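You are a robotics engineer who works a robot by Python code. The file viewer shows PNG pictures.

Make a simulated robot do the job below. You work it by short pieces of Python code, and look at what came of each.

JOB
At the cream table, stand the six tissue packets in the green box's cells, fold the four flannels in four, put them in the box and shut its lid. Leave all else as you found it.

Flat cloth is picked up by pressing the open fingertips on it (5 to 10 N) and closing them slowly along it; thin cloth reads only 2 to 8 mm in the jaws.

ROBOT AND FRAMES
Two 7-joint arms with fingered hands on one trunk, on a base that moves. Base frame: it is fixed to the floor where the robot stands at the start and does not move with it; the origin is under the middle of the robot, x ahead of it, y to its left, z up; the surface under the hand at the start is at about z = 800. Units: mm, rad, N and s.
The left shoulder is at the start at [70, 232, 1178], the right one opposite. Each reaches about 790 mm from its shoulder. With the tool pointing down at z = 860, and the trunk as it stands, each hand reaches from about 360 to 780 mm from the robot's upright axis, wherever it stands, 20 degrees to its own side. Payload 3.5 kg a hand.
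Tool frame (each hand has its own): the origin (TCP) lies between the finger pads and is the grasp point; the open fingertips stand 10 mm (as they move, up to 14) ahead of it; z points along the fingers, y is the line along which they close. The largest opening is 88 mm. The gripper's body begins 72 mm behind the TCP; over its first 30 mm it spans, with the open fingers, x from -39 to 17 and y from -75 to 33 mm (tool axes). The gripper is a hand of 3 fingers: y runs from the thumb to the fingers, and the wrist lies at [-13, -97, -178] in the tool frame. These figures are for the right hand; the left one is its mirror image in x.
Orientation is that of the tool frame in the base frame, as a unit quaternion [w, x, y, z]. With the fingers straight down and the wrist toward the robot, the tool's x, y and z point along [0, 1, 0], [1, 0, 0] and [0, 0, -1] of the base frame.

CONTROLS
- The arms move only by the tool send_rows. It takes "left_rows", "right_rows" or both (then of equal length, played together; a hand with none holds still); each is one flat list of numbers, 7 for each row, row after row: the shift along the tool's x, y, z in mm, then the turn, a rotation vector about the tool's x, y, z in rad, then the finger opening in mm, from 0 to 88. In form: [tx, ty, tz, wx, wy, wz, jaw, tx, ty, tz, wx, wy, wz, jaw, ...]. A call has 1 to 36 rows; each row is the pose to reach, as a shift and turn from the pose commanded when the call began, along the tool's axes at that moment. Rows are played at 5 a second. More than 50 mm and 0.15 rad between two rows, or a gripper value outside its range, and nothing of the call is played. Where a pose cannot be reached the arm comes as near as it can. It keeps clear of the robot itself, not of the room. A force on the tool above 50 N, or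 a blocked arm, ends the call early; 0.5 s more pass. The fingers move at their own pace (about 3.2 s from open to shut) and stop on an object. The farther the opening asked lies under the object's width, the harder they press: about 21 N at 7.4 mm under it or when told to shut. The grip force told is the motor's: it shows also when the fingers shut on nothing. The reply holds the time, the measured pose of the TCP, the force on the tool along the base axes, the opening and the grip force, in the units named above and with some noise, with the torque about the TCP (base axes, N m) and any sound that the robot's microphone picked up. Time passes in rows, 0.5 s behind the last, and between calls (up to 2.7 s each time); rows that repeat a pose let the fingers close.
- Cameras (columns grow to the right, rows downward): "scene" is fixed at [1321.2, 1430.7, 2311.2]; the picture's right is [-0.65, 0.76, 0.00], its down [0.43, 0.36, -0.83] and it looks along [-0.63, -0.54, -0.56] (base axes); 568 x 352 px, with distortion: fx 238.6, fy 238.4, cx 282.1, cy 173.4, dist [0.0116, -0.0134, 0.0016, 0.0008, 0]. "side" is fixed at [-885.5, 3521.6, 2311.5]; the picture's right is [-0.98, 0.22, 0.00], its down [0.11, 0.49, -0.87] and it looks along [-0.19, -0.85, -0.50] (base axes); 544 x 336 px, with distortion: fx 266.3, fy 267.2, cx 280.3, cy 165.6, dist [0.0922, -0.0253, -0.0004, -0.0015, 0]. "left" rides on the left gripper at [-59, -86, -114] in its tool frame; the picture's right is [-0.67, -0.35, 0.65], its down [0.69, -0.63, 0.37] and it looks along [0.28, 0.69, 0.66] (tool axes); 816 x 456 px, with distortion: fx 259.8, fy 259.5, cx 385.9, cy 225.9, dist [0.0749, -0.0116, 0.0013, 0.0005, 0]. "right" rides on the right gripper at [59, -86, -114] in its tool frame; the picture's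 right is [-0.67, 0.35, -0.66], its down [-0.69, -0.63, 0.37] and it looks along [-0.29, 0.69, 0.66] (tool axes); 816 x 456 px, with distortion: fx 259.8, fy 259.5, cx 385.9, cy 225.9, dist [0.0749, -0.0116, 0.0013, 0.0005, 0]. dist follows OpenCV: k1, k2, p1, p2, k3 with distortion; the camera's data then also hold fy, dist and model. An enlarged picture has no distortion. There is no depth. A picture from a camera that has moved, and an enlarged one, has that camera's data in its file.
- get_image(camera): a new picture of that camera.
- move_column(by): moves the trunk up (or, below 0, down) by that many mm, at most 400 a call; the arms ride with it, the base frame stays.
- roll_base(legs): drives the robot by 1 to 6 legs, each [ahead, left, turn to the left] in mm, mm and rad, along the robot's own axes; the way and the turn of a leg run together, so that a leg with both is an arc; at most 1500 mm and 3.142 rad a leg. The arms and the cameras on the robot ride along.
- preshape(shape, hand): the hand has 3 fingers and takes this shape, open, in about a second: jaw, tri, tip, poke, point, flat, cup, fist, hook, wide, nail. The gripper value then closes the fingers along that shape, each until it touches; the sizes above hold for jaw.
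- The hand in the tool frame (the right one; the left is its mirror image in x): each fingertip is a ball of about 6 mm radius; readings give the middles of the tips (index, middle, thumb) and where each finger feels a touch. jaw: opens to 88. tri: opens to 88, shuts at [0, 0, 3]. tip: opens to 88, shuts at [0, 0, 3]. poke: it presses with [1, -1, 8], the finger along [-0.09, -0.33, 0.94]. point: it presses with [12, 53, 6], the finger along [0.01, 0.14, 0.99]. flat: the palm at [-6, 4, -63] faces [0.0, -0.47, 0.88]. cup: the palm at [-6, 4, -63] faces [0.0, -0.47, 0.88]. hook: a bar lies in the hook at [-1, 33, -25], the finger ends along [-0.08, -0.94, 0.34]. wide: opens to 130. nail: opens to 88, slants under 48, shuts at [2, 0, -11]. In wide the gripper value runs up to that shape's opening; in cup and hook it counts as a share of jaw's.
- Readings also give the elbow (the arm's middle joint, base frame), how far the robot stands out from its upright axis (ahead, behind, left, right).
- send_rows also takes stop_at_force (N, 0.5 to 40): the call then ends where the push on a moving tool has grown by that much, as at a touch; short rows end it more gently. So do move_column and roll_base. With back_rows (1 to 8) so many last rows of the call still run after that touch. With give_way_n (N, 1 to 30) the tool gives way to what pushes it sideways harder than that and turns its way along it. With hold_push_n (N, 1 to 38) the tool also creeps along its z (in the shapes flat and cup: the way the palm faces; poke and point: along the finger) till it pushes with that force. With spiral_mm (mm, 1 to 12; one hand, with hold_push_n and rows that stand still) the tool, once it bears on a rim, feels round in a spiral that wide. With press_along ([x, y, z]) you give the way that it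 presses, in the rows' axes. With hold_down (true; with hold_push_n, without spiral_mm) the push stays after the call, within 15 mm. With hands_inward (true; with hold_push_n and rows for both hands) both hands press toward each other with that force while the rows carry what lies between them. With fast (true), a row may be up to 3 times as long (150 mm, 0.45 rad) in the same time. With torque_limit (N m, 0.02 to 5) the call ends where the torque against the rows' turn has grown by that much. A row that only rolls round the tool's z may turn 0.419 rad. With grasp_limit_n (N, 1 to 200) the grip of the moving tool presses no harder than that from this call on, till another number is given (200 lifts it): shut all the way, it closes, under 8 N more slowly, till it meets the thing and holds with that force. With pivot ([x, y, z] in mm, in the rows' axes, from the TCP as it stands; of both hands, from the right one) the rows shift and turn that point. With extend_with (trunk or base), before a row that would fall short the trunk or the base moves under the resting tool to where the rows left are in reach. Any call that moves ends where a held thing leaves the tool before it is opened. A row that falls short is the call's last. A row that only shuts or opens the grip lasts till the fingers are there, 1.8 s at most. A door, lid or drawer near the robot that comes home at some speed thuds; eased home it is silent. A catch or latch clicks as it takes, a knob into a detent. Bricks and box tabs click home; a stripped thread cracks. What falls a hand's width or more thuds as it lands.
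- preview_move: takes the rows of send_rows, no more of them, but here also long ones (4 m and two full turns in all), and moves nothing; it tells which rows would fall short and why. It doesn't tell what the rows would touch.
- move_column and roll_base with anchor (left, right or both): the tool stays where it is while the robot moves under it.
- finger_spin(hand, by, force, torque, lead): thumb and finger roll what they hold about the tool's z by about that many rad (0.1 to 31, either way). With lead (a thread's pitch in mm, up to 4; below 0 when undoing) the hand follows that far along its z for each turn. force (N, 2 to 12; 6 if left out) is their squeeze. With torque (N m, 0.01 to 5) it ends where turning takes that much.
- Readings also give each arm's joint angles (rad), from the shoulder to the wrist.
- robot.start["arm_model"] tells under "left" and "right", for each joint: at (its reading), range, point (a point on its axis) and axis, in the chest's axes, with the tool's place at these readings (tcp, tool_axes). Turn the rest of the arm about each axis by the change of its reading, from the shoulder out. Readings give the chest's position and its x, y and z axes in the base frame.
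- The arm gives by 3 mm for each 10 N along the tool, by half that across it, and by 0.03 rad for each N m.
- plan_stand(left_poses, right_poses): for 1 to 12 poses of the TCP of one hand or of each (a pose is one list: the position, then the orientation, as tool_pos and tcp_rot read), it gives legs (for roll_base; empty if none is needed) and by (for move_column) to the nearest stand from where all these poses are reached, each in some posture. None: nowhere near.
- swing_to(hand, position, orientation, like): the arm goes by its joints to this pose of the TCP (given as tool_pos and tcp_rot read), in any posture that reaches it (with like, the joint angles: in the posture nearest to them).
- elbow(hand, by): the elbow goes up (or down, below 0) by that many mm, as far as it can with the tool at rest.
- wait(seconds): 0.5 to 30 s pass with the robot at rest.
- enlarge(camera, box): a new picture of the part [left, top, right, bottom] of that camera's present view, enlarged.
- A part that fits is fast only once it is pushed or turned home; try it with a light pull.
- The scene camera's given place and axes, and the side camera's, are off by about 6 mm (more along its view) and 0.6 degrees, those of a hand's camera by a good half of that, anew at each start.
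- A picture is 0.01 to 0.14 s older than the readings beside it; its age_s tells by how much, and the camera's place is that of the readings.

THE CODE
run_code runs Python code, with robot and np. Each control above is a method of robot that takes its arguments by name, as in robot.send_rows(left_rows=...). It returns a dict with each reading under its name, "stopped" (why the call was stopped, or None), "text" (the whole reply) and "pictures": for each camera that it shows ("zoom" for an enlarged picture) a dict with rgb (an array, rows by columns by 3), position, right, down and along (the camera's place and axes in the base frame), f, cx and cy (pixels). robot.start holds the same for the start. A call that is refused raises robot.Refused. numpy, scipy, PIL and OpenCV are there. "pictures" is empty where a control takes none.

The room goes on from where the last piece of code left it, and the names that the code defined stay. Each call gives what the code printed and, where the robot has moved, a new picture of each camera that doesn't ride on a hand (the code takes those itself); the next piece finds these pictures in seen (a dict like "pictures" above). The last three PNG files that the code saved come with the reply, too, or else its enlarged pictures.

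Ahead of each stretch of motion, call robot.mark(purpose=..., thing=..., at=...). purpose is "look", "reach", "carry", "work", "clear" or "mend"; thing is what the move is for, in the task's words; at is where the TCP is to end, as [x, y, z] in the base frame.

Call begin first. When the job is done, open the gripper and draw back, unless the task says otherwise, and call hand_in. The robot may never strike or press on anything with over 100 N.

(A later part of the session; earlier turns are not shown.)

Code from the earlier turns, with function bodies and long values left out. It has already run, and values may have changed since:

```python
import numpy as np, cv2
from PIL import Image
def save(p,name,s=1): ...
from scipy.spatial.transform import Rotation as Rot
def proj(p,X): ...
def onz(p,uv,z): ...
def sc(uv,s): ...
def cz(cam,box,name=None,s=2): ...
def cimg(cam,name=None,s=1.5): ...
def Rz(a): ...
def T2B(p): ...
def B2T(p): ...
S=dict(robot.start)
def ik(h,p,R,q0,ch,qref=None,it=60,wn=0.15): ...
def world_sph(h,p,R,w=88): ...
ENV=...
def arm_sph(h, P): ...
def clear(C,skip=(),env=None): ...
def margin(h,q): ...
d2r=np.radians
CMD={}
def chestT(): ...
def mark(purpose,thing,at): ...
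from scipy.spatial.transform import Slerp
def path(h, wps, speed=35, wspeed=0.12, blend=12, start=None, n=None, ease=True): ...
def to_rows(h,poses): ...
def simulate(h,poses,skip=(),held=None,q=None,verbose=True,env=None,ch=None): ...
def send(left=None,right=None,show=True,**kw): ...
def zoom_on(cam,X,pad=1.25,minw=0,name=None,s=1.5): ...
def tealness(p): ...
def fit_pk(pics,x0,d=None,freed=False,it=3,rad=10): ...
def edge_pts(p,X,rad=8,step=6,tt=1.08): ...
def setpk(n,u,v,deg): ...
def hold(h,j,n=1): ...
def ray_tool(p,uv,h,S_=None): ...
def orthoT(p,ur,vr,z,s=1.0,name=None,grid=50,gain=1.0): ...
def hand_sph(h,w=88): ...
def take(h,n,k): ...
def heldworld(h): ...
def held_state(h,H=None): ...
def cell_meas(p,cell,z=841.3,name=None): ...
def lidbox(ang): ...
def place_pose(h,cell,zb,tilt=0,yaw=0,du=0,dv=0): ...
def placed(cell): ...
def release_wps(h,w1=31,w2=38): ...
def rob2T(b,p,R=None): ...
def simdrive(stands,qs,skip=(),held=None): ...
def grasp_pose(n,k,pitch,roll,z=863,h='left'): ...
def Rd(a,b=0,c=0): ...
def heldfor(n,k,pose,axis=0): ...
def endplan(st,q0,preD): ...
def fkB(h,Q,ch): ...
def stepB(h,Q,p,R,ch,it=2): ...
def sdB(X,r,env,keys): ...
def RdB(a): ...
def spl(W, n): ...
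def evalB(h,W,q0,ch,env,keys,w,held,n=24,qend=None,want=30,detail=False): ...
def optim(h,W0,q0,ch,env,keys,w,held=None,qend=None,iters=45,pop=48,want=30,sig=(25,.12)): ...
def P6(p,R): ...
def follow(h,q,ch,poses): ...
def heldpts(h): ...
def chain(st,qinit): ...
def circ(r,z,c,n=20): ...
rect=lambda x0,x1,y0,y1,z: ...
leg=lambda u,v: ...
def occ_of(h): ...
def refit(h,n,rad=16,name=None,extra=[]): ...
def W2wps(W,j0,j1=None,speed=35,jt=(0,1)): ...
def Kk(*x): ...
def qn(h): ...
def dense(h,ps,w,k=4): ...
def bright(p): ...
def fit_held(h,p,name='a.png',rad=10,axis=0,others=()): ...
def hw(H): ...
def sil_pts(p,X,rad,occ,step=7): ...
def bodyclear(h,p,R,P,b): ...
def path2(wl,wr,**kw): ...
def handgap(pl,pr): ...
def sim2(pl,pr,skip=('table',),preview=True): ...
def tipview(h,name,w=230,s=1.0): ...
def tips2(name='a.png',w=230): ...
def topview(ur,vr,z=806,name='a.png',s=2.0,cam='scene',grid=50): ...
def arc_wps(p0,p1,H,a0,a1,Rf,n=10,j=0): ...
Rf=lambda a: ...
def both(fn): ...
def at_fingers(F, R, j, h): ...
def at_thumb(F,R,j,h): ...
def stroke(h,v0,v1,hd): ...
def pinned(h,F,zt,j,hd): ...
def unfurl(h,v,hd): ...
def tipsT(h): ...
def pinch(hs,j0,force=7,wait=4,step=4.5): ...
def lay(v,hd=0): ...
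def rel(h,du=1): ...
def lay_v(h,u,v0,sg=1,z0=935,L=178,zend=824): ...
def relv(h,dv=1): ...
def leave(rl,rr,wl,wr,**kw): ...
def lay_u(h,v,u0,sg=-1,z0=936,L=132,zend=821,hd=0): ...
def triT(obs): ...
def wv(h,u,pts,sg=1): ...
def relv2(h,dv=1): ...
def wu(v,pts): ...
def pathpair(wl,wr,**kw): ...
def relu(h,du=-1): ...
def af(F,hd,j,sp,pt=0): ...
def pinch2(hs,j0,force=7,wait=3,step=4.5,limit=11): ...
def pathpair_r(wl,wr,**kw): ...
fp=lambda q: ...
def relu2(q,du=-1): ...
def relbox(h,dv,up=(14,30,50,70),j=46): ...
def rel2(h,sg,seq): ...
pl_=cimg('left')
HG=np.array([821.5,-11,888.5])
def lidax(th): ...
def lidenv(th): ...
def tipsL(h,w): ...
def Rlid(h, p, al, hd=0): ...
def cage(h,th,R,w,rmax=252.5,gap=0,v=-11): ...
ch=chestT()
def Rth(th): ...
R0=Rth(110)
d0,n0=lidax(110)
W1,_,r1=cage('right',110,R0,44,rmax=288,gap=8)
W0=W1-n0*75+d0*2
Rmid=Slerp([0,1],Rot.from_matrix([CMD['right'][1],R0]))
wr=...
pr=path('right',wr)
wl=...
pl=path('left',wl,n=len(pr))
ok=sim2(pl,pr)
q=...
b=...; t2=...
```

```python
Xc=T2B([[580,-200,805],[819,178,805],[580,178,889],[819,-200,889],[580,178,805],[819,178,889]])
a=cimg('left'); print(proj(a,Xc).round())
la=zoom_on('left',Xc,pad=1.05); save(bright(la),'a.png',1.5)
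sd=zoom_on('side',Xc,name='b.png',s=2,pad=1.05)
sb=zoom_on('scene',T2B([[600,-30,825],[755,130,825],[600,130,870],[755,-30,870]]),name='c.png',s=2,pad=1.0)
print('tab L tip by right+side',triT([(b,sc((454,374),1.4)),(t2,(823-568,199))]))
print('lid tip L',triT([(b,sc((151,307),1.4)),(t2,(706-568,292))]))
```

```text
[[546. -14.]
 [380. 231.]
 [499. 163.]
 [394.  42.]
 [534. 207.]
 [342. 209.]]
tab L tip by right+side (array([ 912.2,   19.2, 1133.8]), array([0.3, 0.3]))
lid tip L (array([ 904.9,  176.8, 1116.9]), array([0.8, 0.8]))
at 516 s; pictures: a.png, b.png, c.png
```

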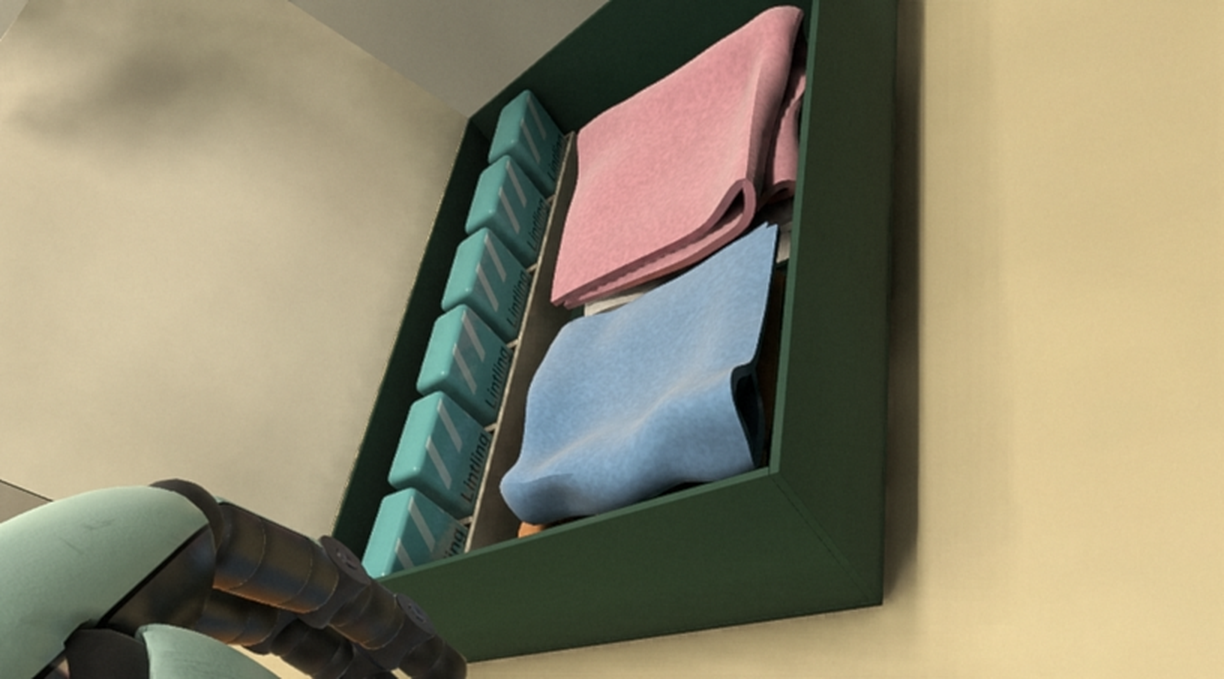

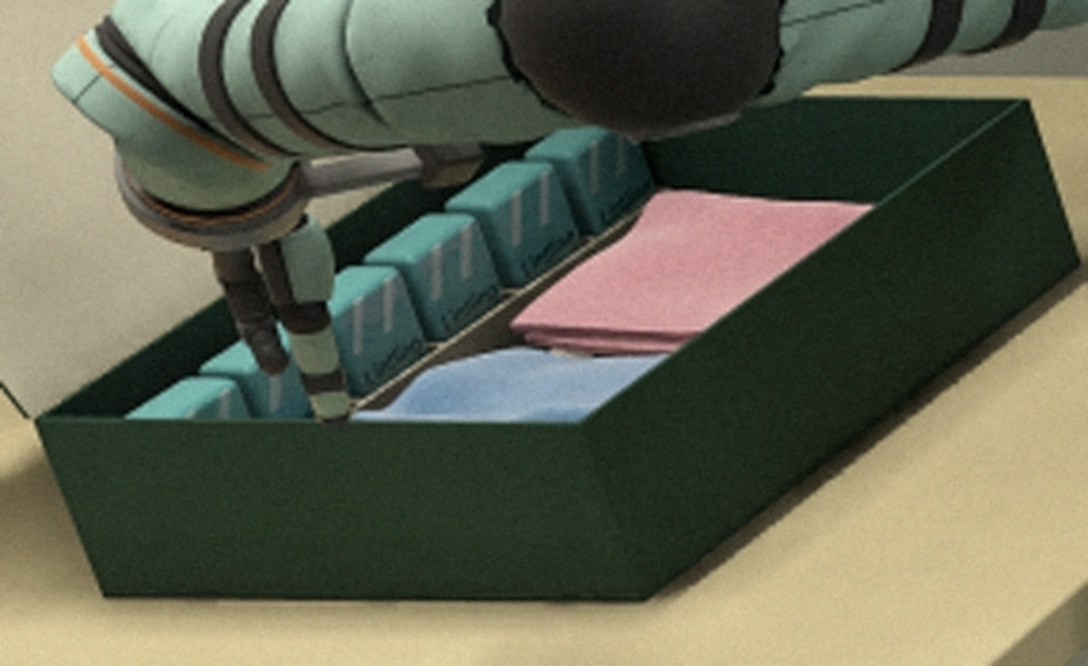

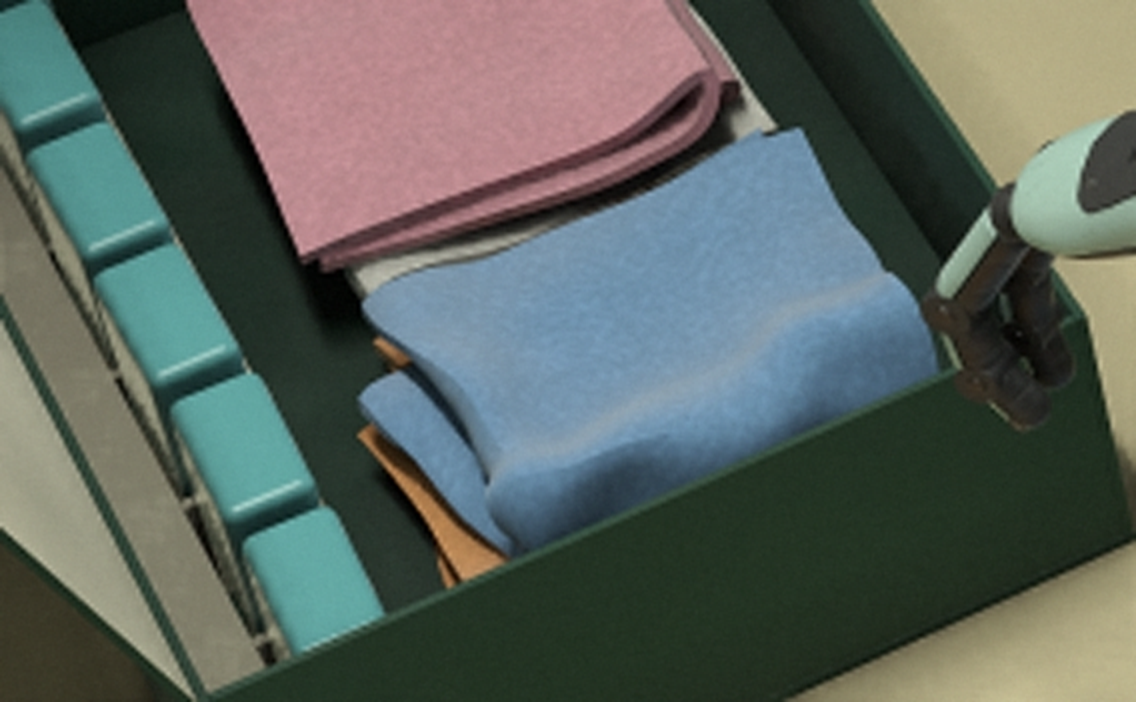

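```python
def Rth(th):
    ks=[0,50,110]; f=lambda a:np.interp(th,ks,a)
    return Rlid('right',f([51,38,25]),f([2,27,40]),f([47,24,0]))
def arcpose(th,w=20,gap=0,rmax=252.5):
    R=Rth(max(th,0)); return (cage('right',th,R,w,rmax=rmax,gap=gap)[0],R,w)
app=[arcpose(110,40,7.5,282),arcpose(110,35,7,272),arcpose(110,30,6,262),arcpose(110,25,4,255),arcpose(110,20,2.5),arcpose(110,20,2)]
for p_,R_,w_ in app: print(p_.round(1),w_,clear(world_sph('right',p_,R_,w_),(),lidenv(110)))
ths=[109.3,108,106,103.2,100,96.5,93,89.5,86,82,78,74.5,72,70.8]
rest=[69.5,67,63,58,53,48,43,38,33,28,23.5,19.5,16,13,10.5,8.5,7,6]
A1=[arcpose(t) for t in ths]; A2=[arcpose(t) for t in rest]
for t in (10,5,0):
    p_,R_,w_=arcpose(t); print(t,p_.round(1),cage('right',t,R_,20)[1:],clear(world_sph('right',p_,R_,w_)[3:],(),lidenv(t)))
full=app+A1+A2+[arcpose(0)]
simulate('right',full,('lid','tab','bf'))
r=robot.preview_move(right_rows=to_rows('right',(app+A1+A2)[::2]+[arcpose(3),arcpose(0)])); print(r['text'][:400])
if 'short' not in r['text']:
    send(right=app)
    mark('work','lid of the green box',[576,-14,889])
    send(right=A1)
    b=cimg('right'); save(bright(b),'a.png',1.4)
    Xl=T2B([[560,-200,802],[930,180,1180],[560,180,802],[930,-200,1180],[930,180,802]])
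    t3=zoom_on('side',Xl,name='b.png',s=2,pad=1.1); t4=zoom_on('scene',Xl,name='c.png',s=2,pad=1.05)
    print(tipsT('right'),[ (k,v) for k,v in S.items() if 'touch' in k])
```

```text
[ 911.   -11.8 1135.8] 40 (11.2, 'lid', 2)
[ 909.4  -11.8 1127.6] 35 (8.2, 'lid', 2)
[ 907.3  -11.8 1119.6] 30 (5.5, 'tab', 0)
[ 905.3  -11.8 1114.8] 25 (3.5, 'tab', 0)
[ 905.3  -11.8 1114. ] 20 (2.0, 'tab', 0)
[ 904.8  -11.8 1114.1] 20 (1.5, 'tab', 0)
10 [576.9 -14.1 930.2] (np.float64(10.376002075941312), array([244.4, 234.1, 252.5])) (8.0, 'tab', 10)
5 [575.  -14.1 908.9] (np.float64(9.823262997674261), array([243.2, 232.8, 252.5])) (6.5, 'tab', 10)
0 [574.8 -14.2 888. ] (np.float64(8.945108550105601), array([242. , 231.6, 252.5])) (4.9, 'tab', 10)
sim right: n=39 hand (65.5, 'table', 2, 38) arm (68.7, 'table', 8, 38) held (1000000000.0,) ikerr 0.0 margin 0.25 q [ 0.39  0.58 -0.85  2.06 -0.23 -0.35  0.99] el [ 305. -418.  903.]
every row is in reach
right fingertips at the last pose, as now bent (base frame): [[571.0, -124.0, 907.0], [579.0, -135.0, 908.0], [545.0, -148.0, 865.0]]
t 518.4 stopped: None | base [149.144 -43.669   0.008] chest z 1156.0
   right joints allow a turn about the tool's z of : [0.873, 0.0]
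  right [ 904.3  -11.7 1115.1] [-0.1 24.9 39.9] w 21.1 gf 0.0 F [ 0.1 -0.5  1.4] q [ 1.49  0.4  -0.71  0.88  1.11 -0.68  0.97] el [ 521. -285. 1128.]
   off target [-0.5  0.1  1. ] [-0.001  0.002 -0.002]
t 522.2 stopped: None | base [149.144 -43.669   0.008] chest z 1155.4
   right joints allow a turn about the tool's z of : [1.396, -0.349]
  right [ 736.5  -13.2 1122.1] [15.7 33.5 31.5] w 21.1 gf 0.0 F [ 1.1  0.  -0.2] q [ 1.2   0.68 -0.69  1.82  0.92 -0.97  1.33] el [ 486. -391. 1075.]
   off target [ 0.  -0.3  0.8] [-0.     0.     0.001]
[[ 747.5   -4.3 1130.9]
 [ 754.4  -14.1 1125.5]
 [ 723.1  -15.8 1111.1]] [('left_touch', [[-4.6, 9.4, 1.6], [8.9, 10.0, 2.1], [-0.8, -13.0, 2.8]]), ('right_touch', [[4.9, 11.4, 2.7], [-9.8, 11.1, 2.0], [-0.1, -13.1, 3.4]])]
at 522 s; pictures: scene, side, a.png, b.png, c.png
```

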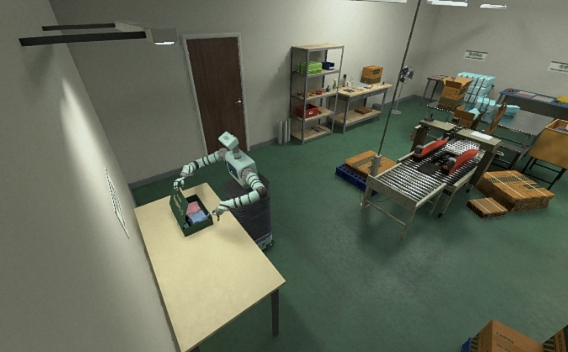

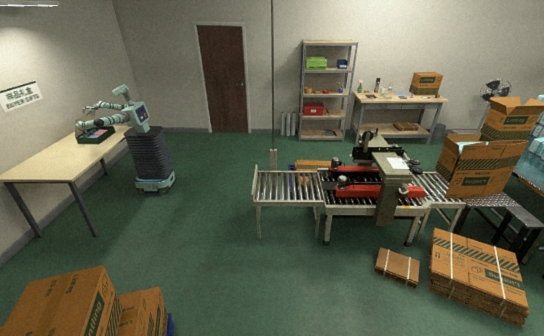

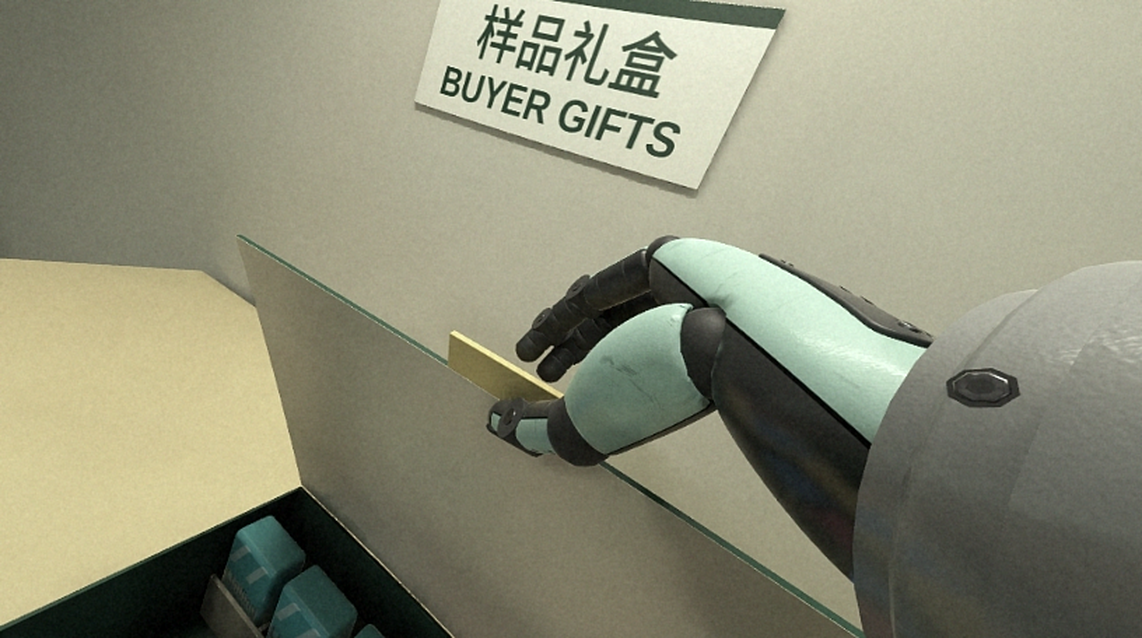

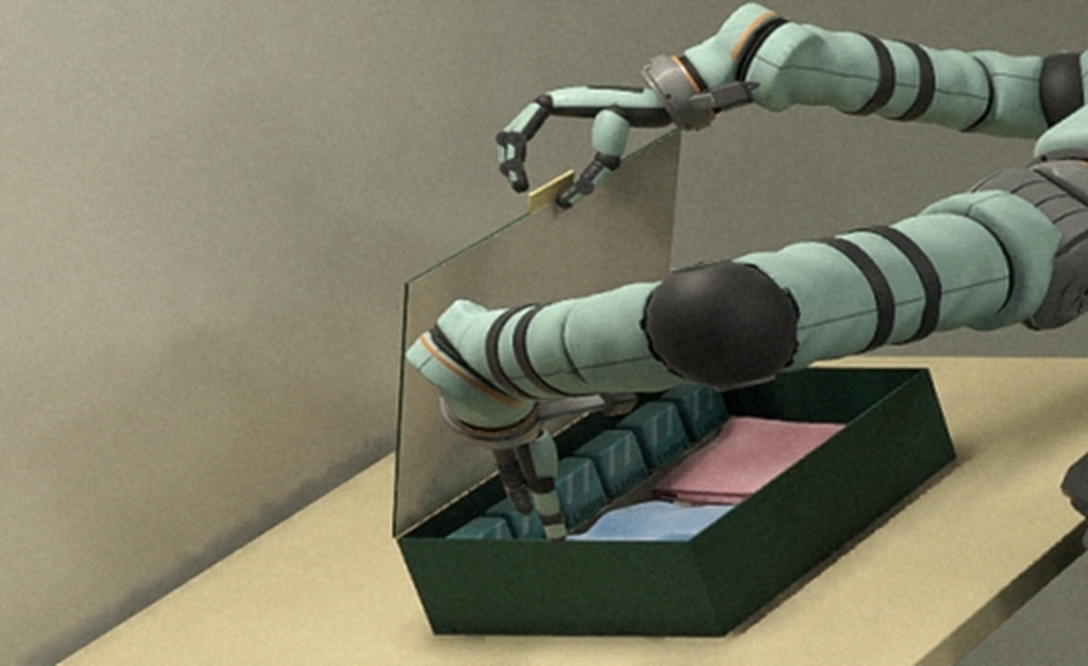

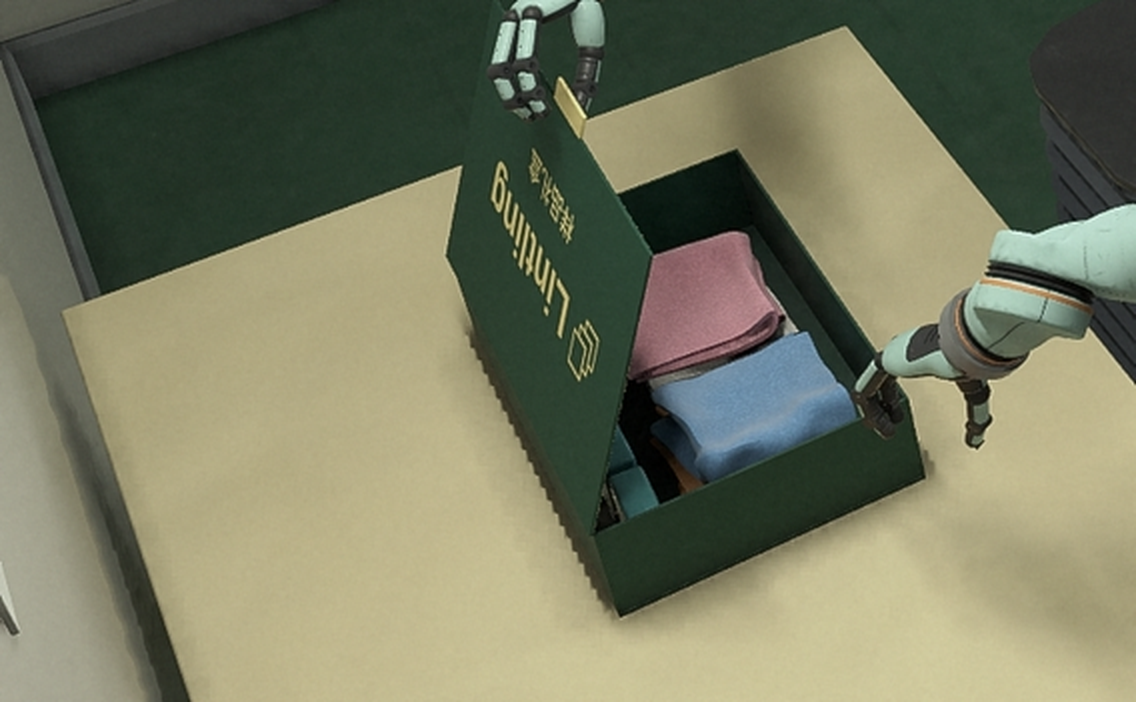

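```python
for nm,obs in (('tab L',[(b,sc((451,331),1.4)),(t3,sc((528,195),2)),(t4,sc((584,118),2))]),('lid L',[(b,sc((238,236),1.4)),(t3,sc((408,284),2)),(t4,sc((652,255),2))]),('front L',[(t3,sc((694,540),2)),(t4,sc((924,478),2))])):
    Xp_,e=triT(obs); print(nm,Xp_,e,'r',np.hypot(Xp_[0]-HG[0],Xp_[2]-HG[2]).round(1),'ang',np.degrees(np.arctan2(Xp_[2]-HG[2],HG[0]-Xp_[0])).round(1))
print(triT([(t3,sc((724,636),2)),(t4,sc((924,478),2))]),triT([(t3,sc((434,634),2)),(t4,sc((620,617),2))]))
```

```text
tab L [ 724.8   20.6 1131.1] [0.2 0.2 0.2] r 261.2 ang 68.3
lid L [ 731.4  178.3 1113.6] [0.3 0.3 0.2] r 242.5 ang 68.2
front L [581.8 206.4 872. ] [32.4 32.4] r 240.3 ang -3.9
(array([581.1, 176.5, 800.9]), array([0.8, 0.8])) (array([822.1, 177.9, 802.1]), array([0.2, 0.2]))
at 522 s; pictures: none, as the robot has not moved
```

```python
rest=[69.5,67,63,58,53,48,43,38,33,28,23.5,19.5,16,13,10.5,8.4,6.7,5.4,4.3,3.4,2.6,1.9,1.3,1.0]
A2=[arcpose(t,rmax=252.5+.5*(t<12)) for t in rest]
r=send(right=A2)
print(r['text'][-600:])
b=cimg('right'); save(bright(b),'a.png',1.4)
Xl=T2B([[540,-200,802],[830,180,950],[540,180,802],[830,-200,950],[830,180,802]])
t3=zoom_on('side',Xl,name='b.png',s=2,pad=1.1); t4=zoom_on('scene',Xl,name='c.png',s=2,pad=1.05)
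print(tipsT('right'))
```

```text
t 527.5 stopped: None | base [149.144 -43.669   0.008] chest z 1155.5
   right joints allow a turn about the tool's z of : [1.047, -3.142]
  right [574.3 -14.2 892.2] [46.3 50.5  2.8] w 22.7 gf 0.1 F [-1.   1.   2.8] q [ 0.41  0.6  -0.86  2.09 -0.2  -0.4   1.01] el [ 311. -422.  905.]
   off target [ 0.1 -0.   0.1] [-0.001  0.005 -0.001]
e: [-0.23, 0.06, -0.35]
right_grip_width: 22.7
right_finger_force: 0.1
right_shape: jaw
right_fingertips: [[4.9, 15.7, 2.8], [-8.3, 16.0, 2.6], [0.1, -17.4, 2.0]]
right_joint angles: [0.407, 0.599, -0.859, 2.087, -0.204, -0.401, 1.014]
right_elbow: [211.0, -480.0, 905.0]
right joints allow a turn about the tool's z of: [1.047, -3.142]
trunk travel left (down, up): [-233.0, 222.0]
robot x, y, heading: [136.0, -75.2, -0.212]
stands out: [500.0, 260.0, 600.0, 450.0]
chest position: [148.0, -74.1, 1155.5]
chest axes: [[0.9683, -0.2111, -0.1335], [0.2129, 0.9771, -0.001], [0.1306, -0.0274, 0.9911]]
[[578.9  -2.  902.7]
 [588.8 -10.8 902.6]
 [567.5 -20.9 877.5]]
at 527 s; pictures: scene, side, a.png, b.png, c.png
```

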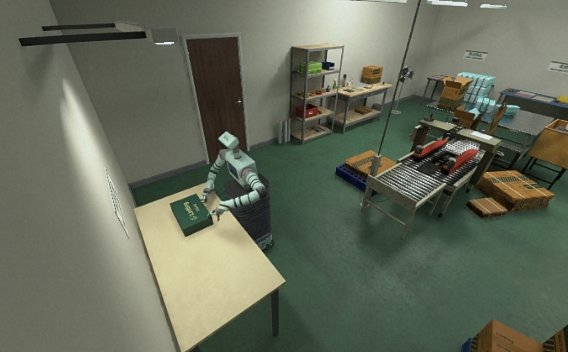

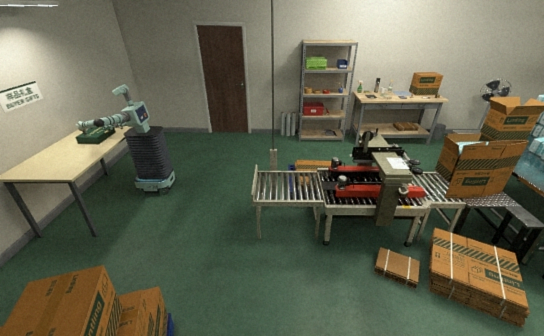

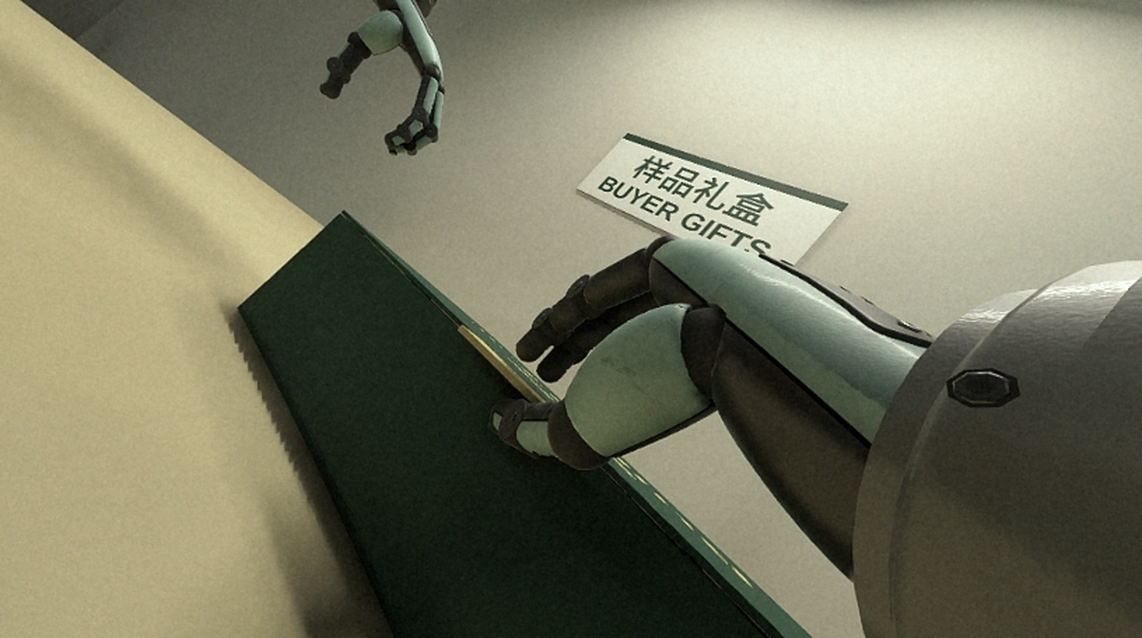

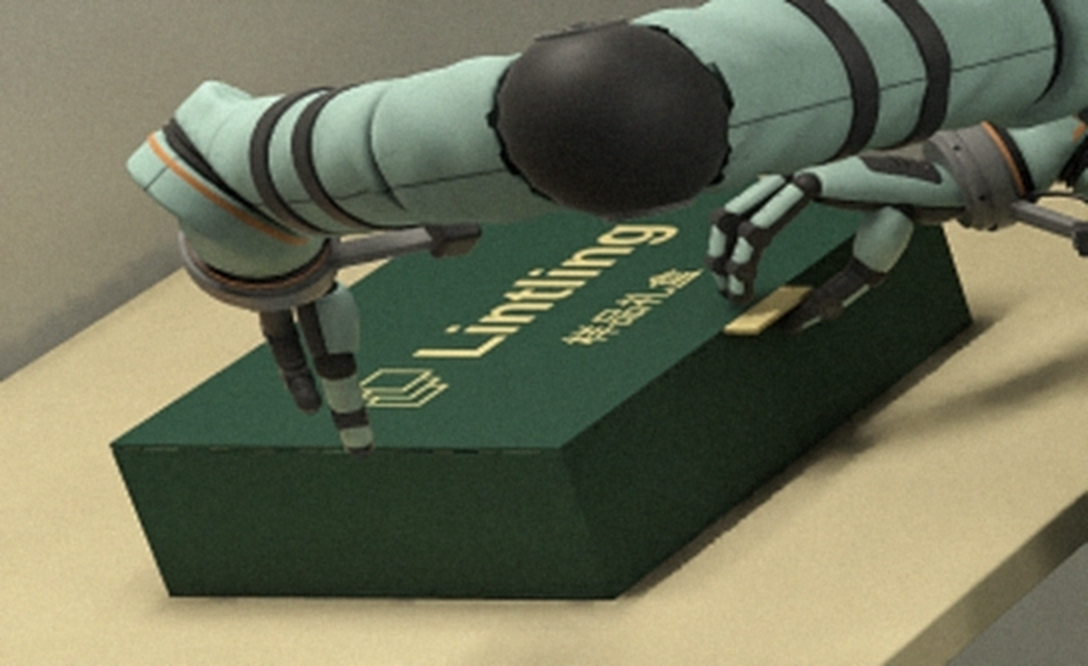

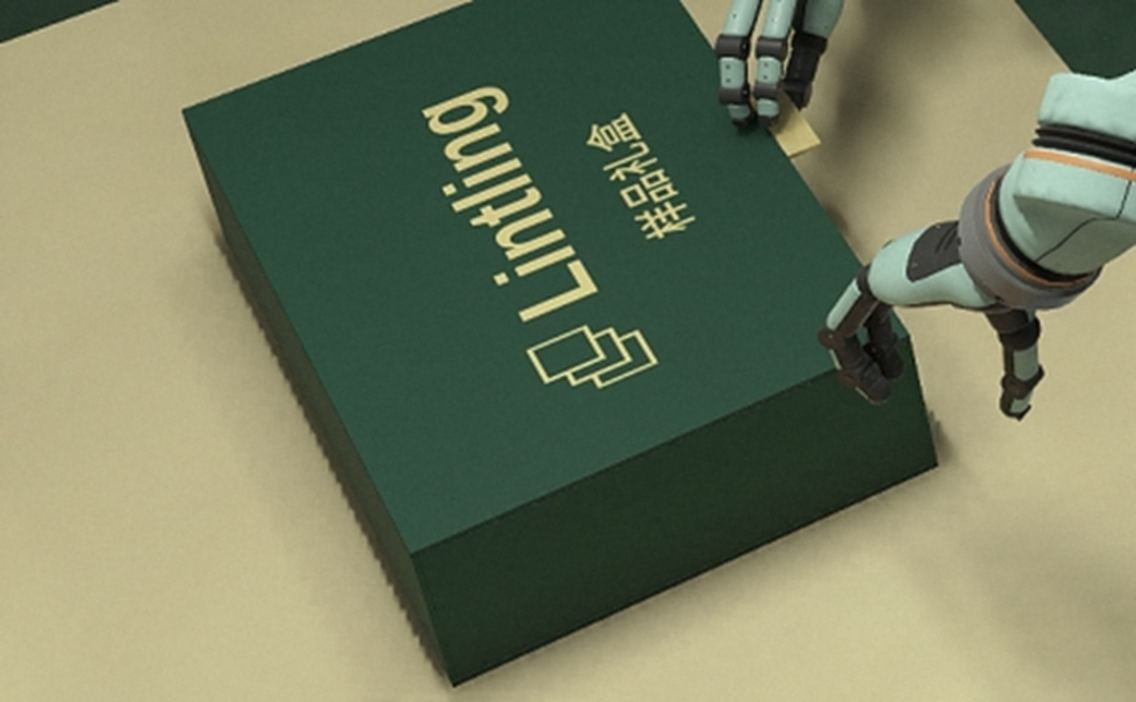

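```python
print([l[:200] for l in r['text'].split('\n') if l.startswith(('right','stop','sound','heard','t')) or 'sound' in l or 'touch' in l][:30]); print([k for k in r.keys()])
z1=cz('right',[220,135,330,230]); save(bright(z1),'a.png',1.3)
z2=cz('right',[310,210,430,340]); save(bright(z2),'b.png',1.3)
z3=zoom_on('left',T2B([[575,178,870],[640,178,905],[575,100,905],[575,178,905]]),pad=1.3); save(bright(z3),'c.png',1.3)
```

```text
['time: 527.5', 'right_tool_pos: [557.3, -139.3, 892.2]', 'right_tcp_rot: [0.182, 0.418, 0.802, 0.386]', 'right_wrist_force: [-0.8, 1.2, 2.8]', 'right_ft_torque: [-0.23, 0.06, -0.35]', 'right_grip_width: 22.7', 'right_finger_force: 0.1', 'right_shape: jaw', 'right_fingertips: [[4.9, 15.7, 2.8], [-8.3, 16.0, 2.6], [0.1, -17.4, 2.0]]', 'right_joint angles: [0.407, 0.599, -0.859, 2.087, -0.204, -0.401, 1.014]', 'right_elbow: [211.0, -480.0, 905.0]', "right joints allow a turn about the tool's z of: [1.047, -3.142]", 'trunk travel left (down, up): [-233.0, 222.0]']
['stopped', 'text', 'time', 'left_tool_pos', 'left_tcp_rot', 'left_wrist_force', 'left_ft_torque', 'left_grip_width', 'left_finger_force', 'left_shape', 'left_fingertips', 'left_joint angles', 'left_elbow', 'right_tool_pos', 'right_tcp_rot', 'right_wrist_force', 'right_ft_torque', 'right_grip_width', 'right_finger_force', 'right_shape', 'right_fingertips', 'right_joint angles', 'right_elbow', "right joints allow a turn about the tool's z of", 'trunk travel left (down, up)', 'robot x, y, heading', 'stands out', 'chest position', 'chest axes', 'pictures']
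at 527 s; pictures: a.png, b.png, c.png
```

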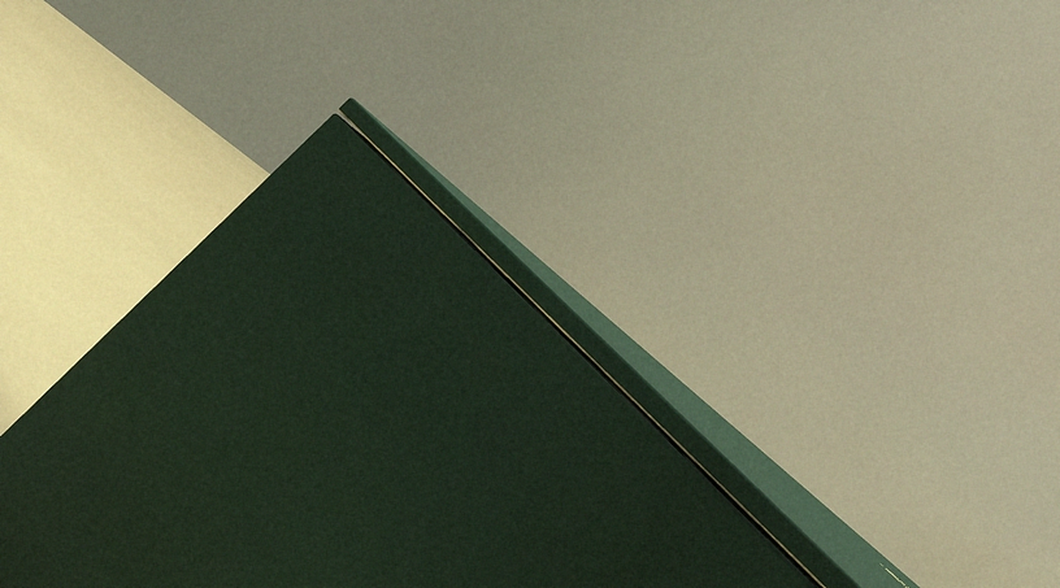

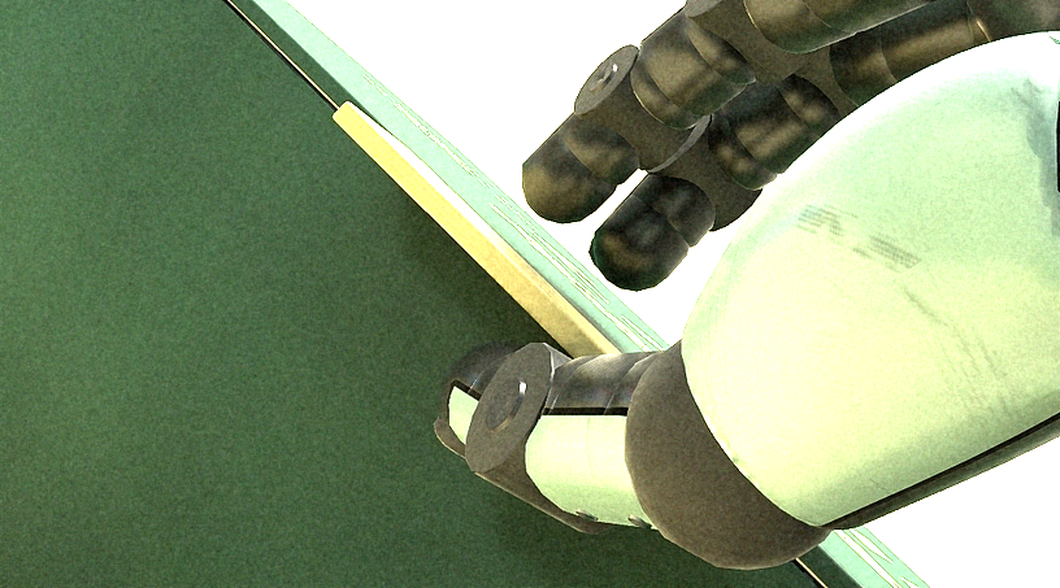

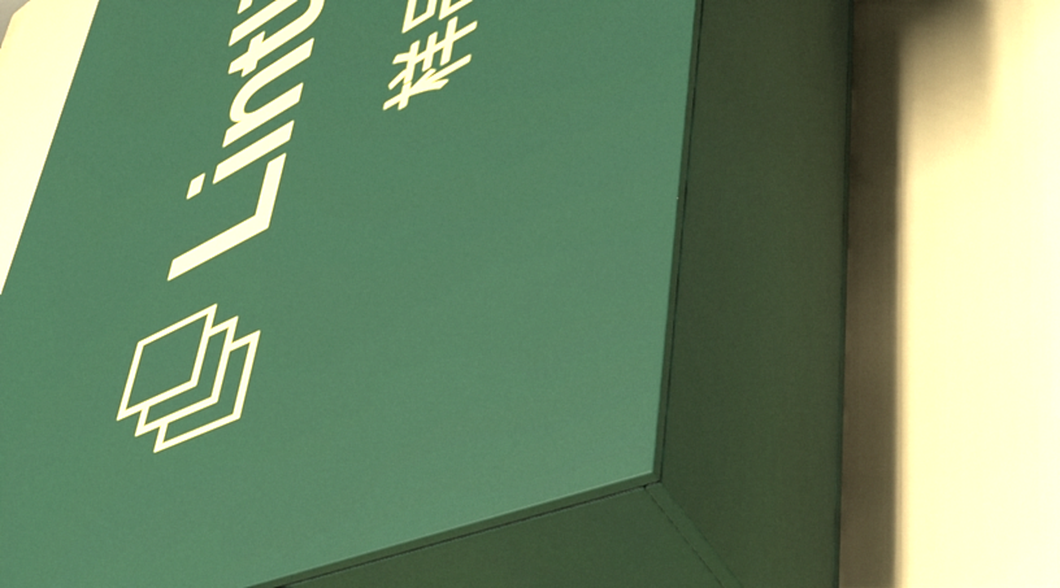

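```python
p_,R_,j_=CMD['right']
r=send(right=[(p_+[0,0,-dz],R_,20) for dz in (2,4,5.5,7,8.5,10)],stop_at_force=6)
print([l[:200] for l in r['text'].split('\n') if 'sound' in l or 'touch' in l or 'click' in l or 'stop' in l])
print(tipsT('right'))
z1=cz('right',[220,125,330,220]); save(bright(z1),'a.png',1.3)
z2=cz('right',[310,210,430,340]); save(z2,'b.png',1.3)
```

```text
t 529.2 stopped: None | base [149.047 -43.691   0.008] chest z 1155.6
   right_touch : [[4.6, 13.2, 5.9], [-12.4, 15.6, 10.6], None]
   right joints allow a turn about the tool's z of : [1.047, -3.142]
  right [573.  -15.1 885.1] [46.3 51.1  2.7] w 20.3 gf 0.0 F [-0.6 -1.7  7.4] q [ 0.38  0.58 -0.85  2.06 -0.24 -0.35  1.  ] el [ 302. -419.  900.]
   off target [-1.2 -0.9  3. ] [ 0.006 -0.003 -0.002]
['right_touch: [[4.6, 13.2, 5.9], [-12.4, 15.6, 10.6], -]']
[[577.6  -3.  895.7]
 [589.2 -10.4 896.2]
 [568.2 -20.7 870.6]]
at 529 s; pictures: scene, side, a.png, b.png
```

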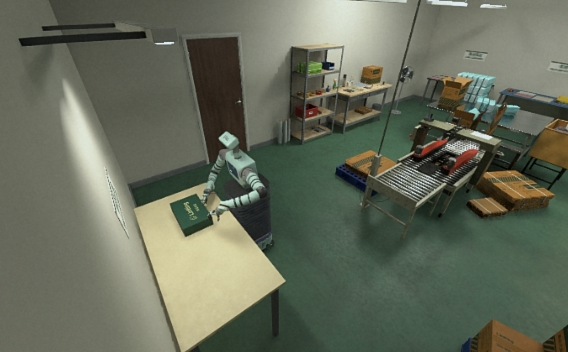

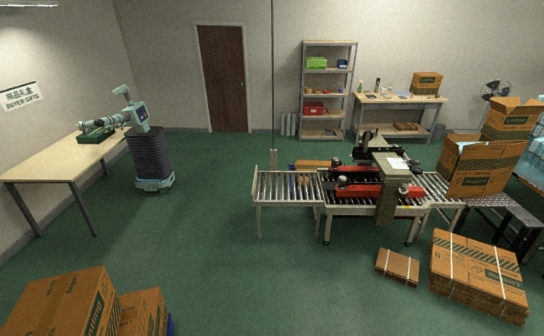

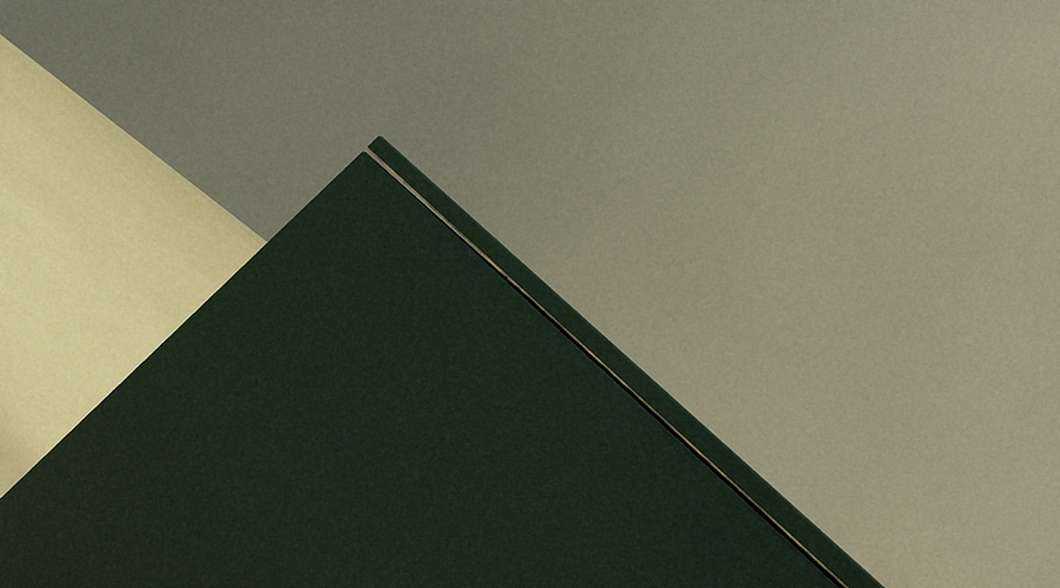

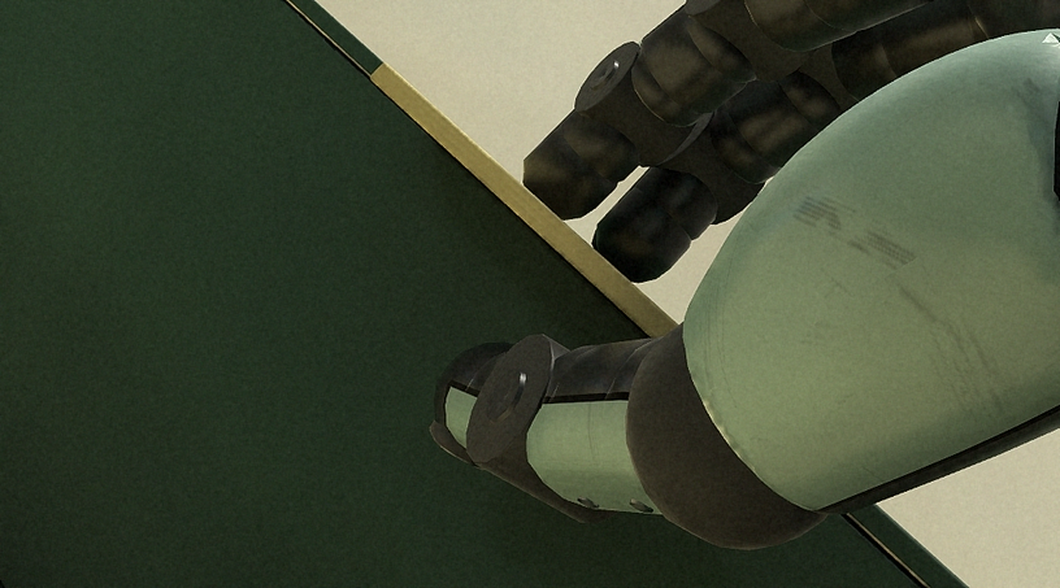

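```python
ENV.update(lidenv(0))
mark('clear','lid of the green box',[560,-300,970])
p_,R_,j_=CMD['right']
first=[(p_+[0,0,2.5],R_,26),(p_+[-2,-1,4],R_,32),(p_+[-8,-5,5],R_,38),(p_+[-17,-13,6],R_,44),(p_+[-27,-27,9],R_,50)]
wr=[(p_+[-37,-65,25],Rd(47,46),50,24),(np.array([540,-170,950]),Rd(48,32),50,32),(np.array([575,-305,970]),Rd(48,12),50,30)]
pr=first+path('right',wr,start=first[-1])
for i,(a_,b_,c_) in enumerate(pr[:9]): print(i,a_.round(),clear(world_sph('right',a_,b_,c_)))
simulate('right',pr[4:])
rr=robot.preview_move(right_rows=to_rows('right',pr)); print(rr['text'][:200])
if 'short' not in rr['text']:
    r=send(right=pr)
    print([l[:200] for l in r['text'].split('\n') if 'sound' in l or 'touch' in l])
    t3=zoom_on('side',Xl,name='a.png',s=2,pad=1.1)
    t4=zoom_on('scene',T2B([[397,-439,802],[1097,960,802],[397,960,802],[1097,-439,802]]),name='b.png',s=2,pad=1.1)
    a=cimg('left'); b=cimg('right'); Image.fromarray(np.vstack([bright(a)['rgb'],bright(b)['rgb']])).save('c.png')
```

```text
0 [574. -14. 885.] (-1.2, 'lid', 1)
1 [572. -15. 886.] (2.6, 'lid', 1)
2 [566. -19. 887.] (5.9, 'lid', 1)
3 [557. -27. 888.] (8.8, 'tab', 1)
4 [547. -41. 891.] (14.2, 'tab', 1)
5 [544. -52. 895.] (18.1, 'tab', 1)
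6 [539. -72. 904.] (28.8, 'tab', 0)
7 [538. -97. 916.] (39.5, 'lid', 1)
8 [ 539. -125.  929.] (49.6, 'lid', 1)
sim right: n=12 hand (14.2, 'tab', 1, 0) arm (77.3, 'table', 9, 0) held (1000000000.0,) ikerr 0.0 margin 0.05 q [ 1.45  1.8  -1.62  2.23  2.   -0.36 -0.28] el [ 281. -561. 1241.]
every row is in reach
right fingertips at the last pose, as now bent (base frame): [[505.0, -410.0, 970.0], [515.0, -420.0, 970.0], [482.0, -432.0, 964.0]]
t 533.5 stopped: None | base [149.047 -43.691   0.008] chest z 1155.6
   right joints allow a turn about the tool's z of : [0.0, 0.0]
  right [ 574.8 -305.3  969.6] [48.  12.1  0.2] w 49.3 gf 0.1 F [-1.1 -0.1  1. ] q [ 1.34  1.81 -1.49  2.24  1.99 -0.37 -0.26] el [ 277. -564. 1237.]
   off target [-0.2 -0.3 -0.4] [0.003 0.001 0.001]
[]
at 534 s; pictures: scene, side, a.png, b.png, c.png
```

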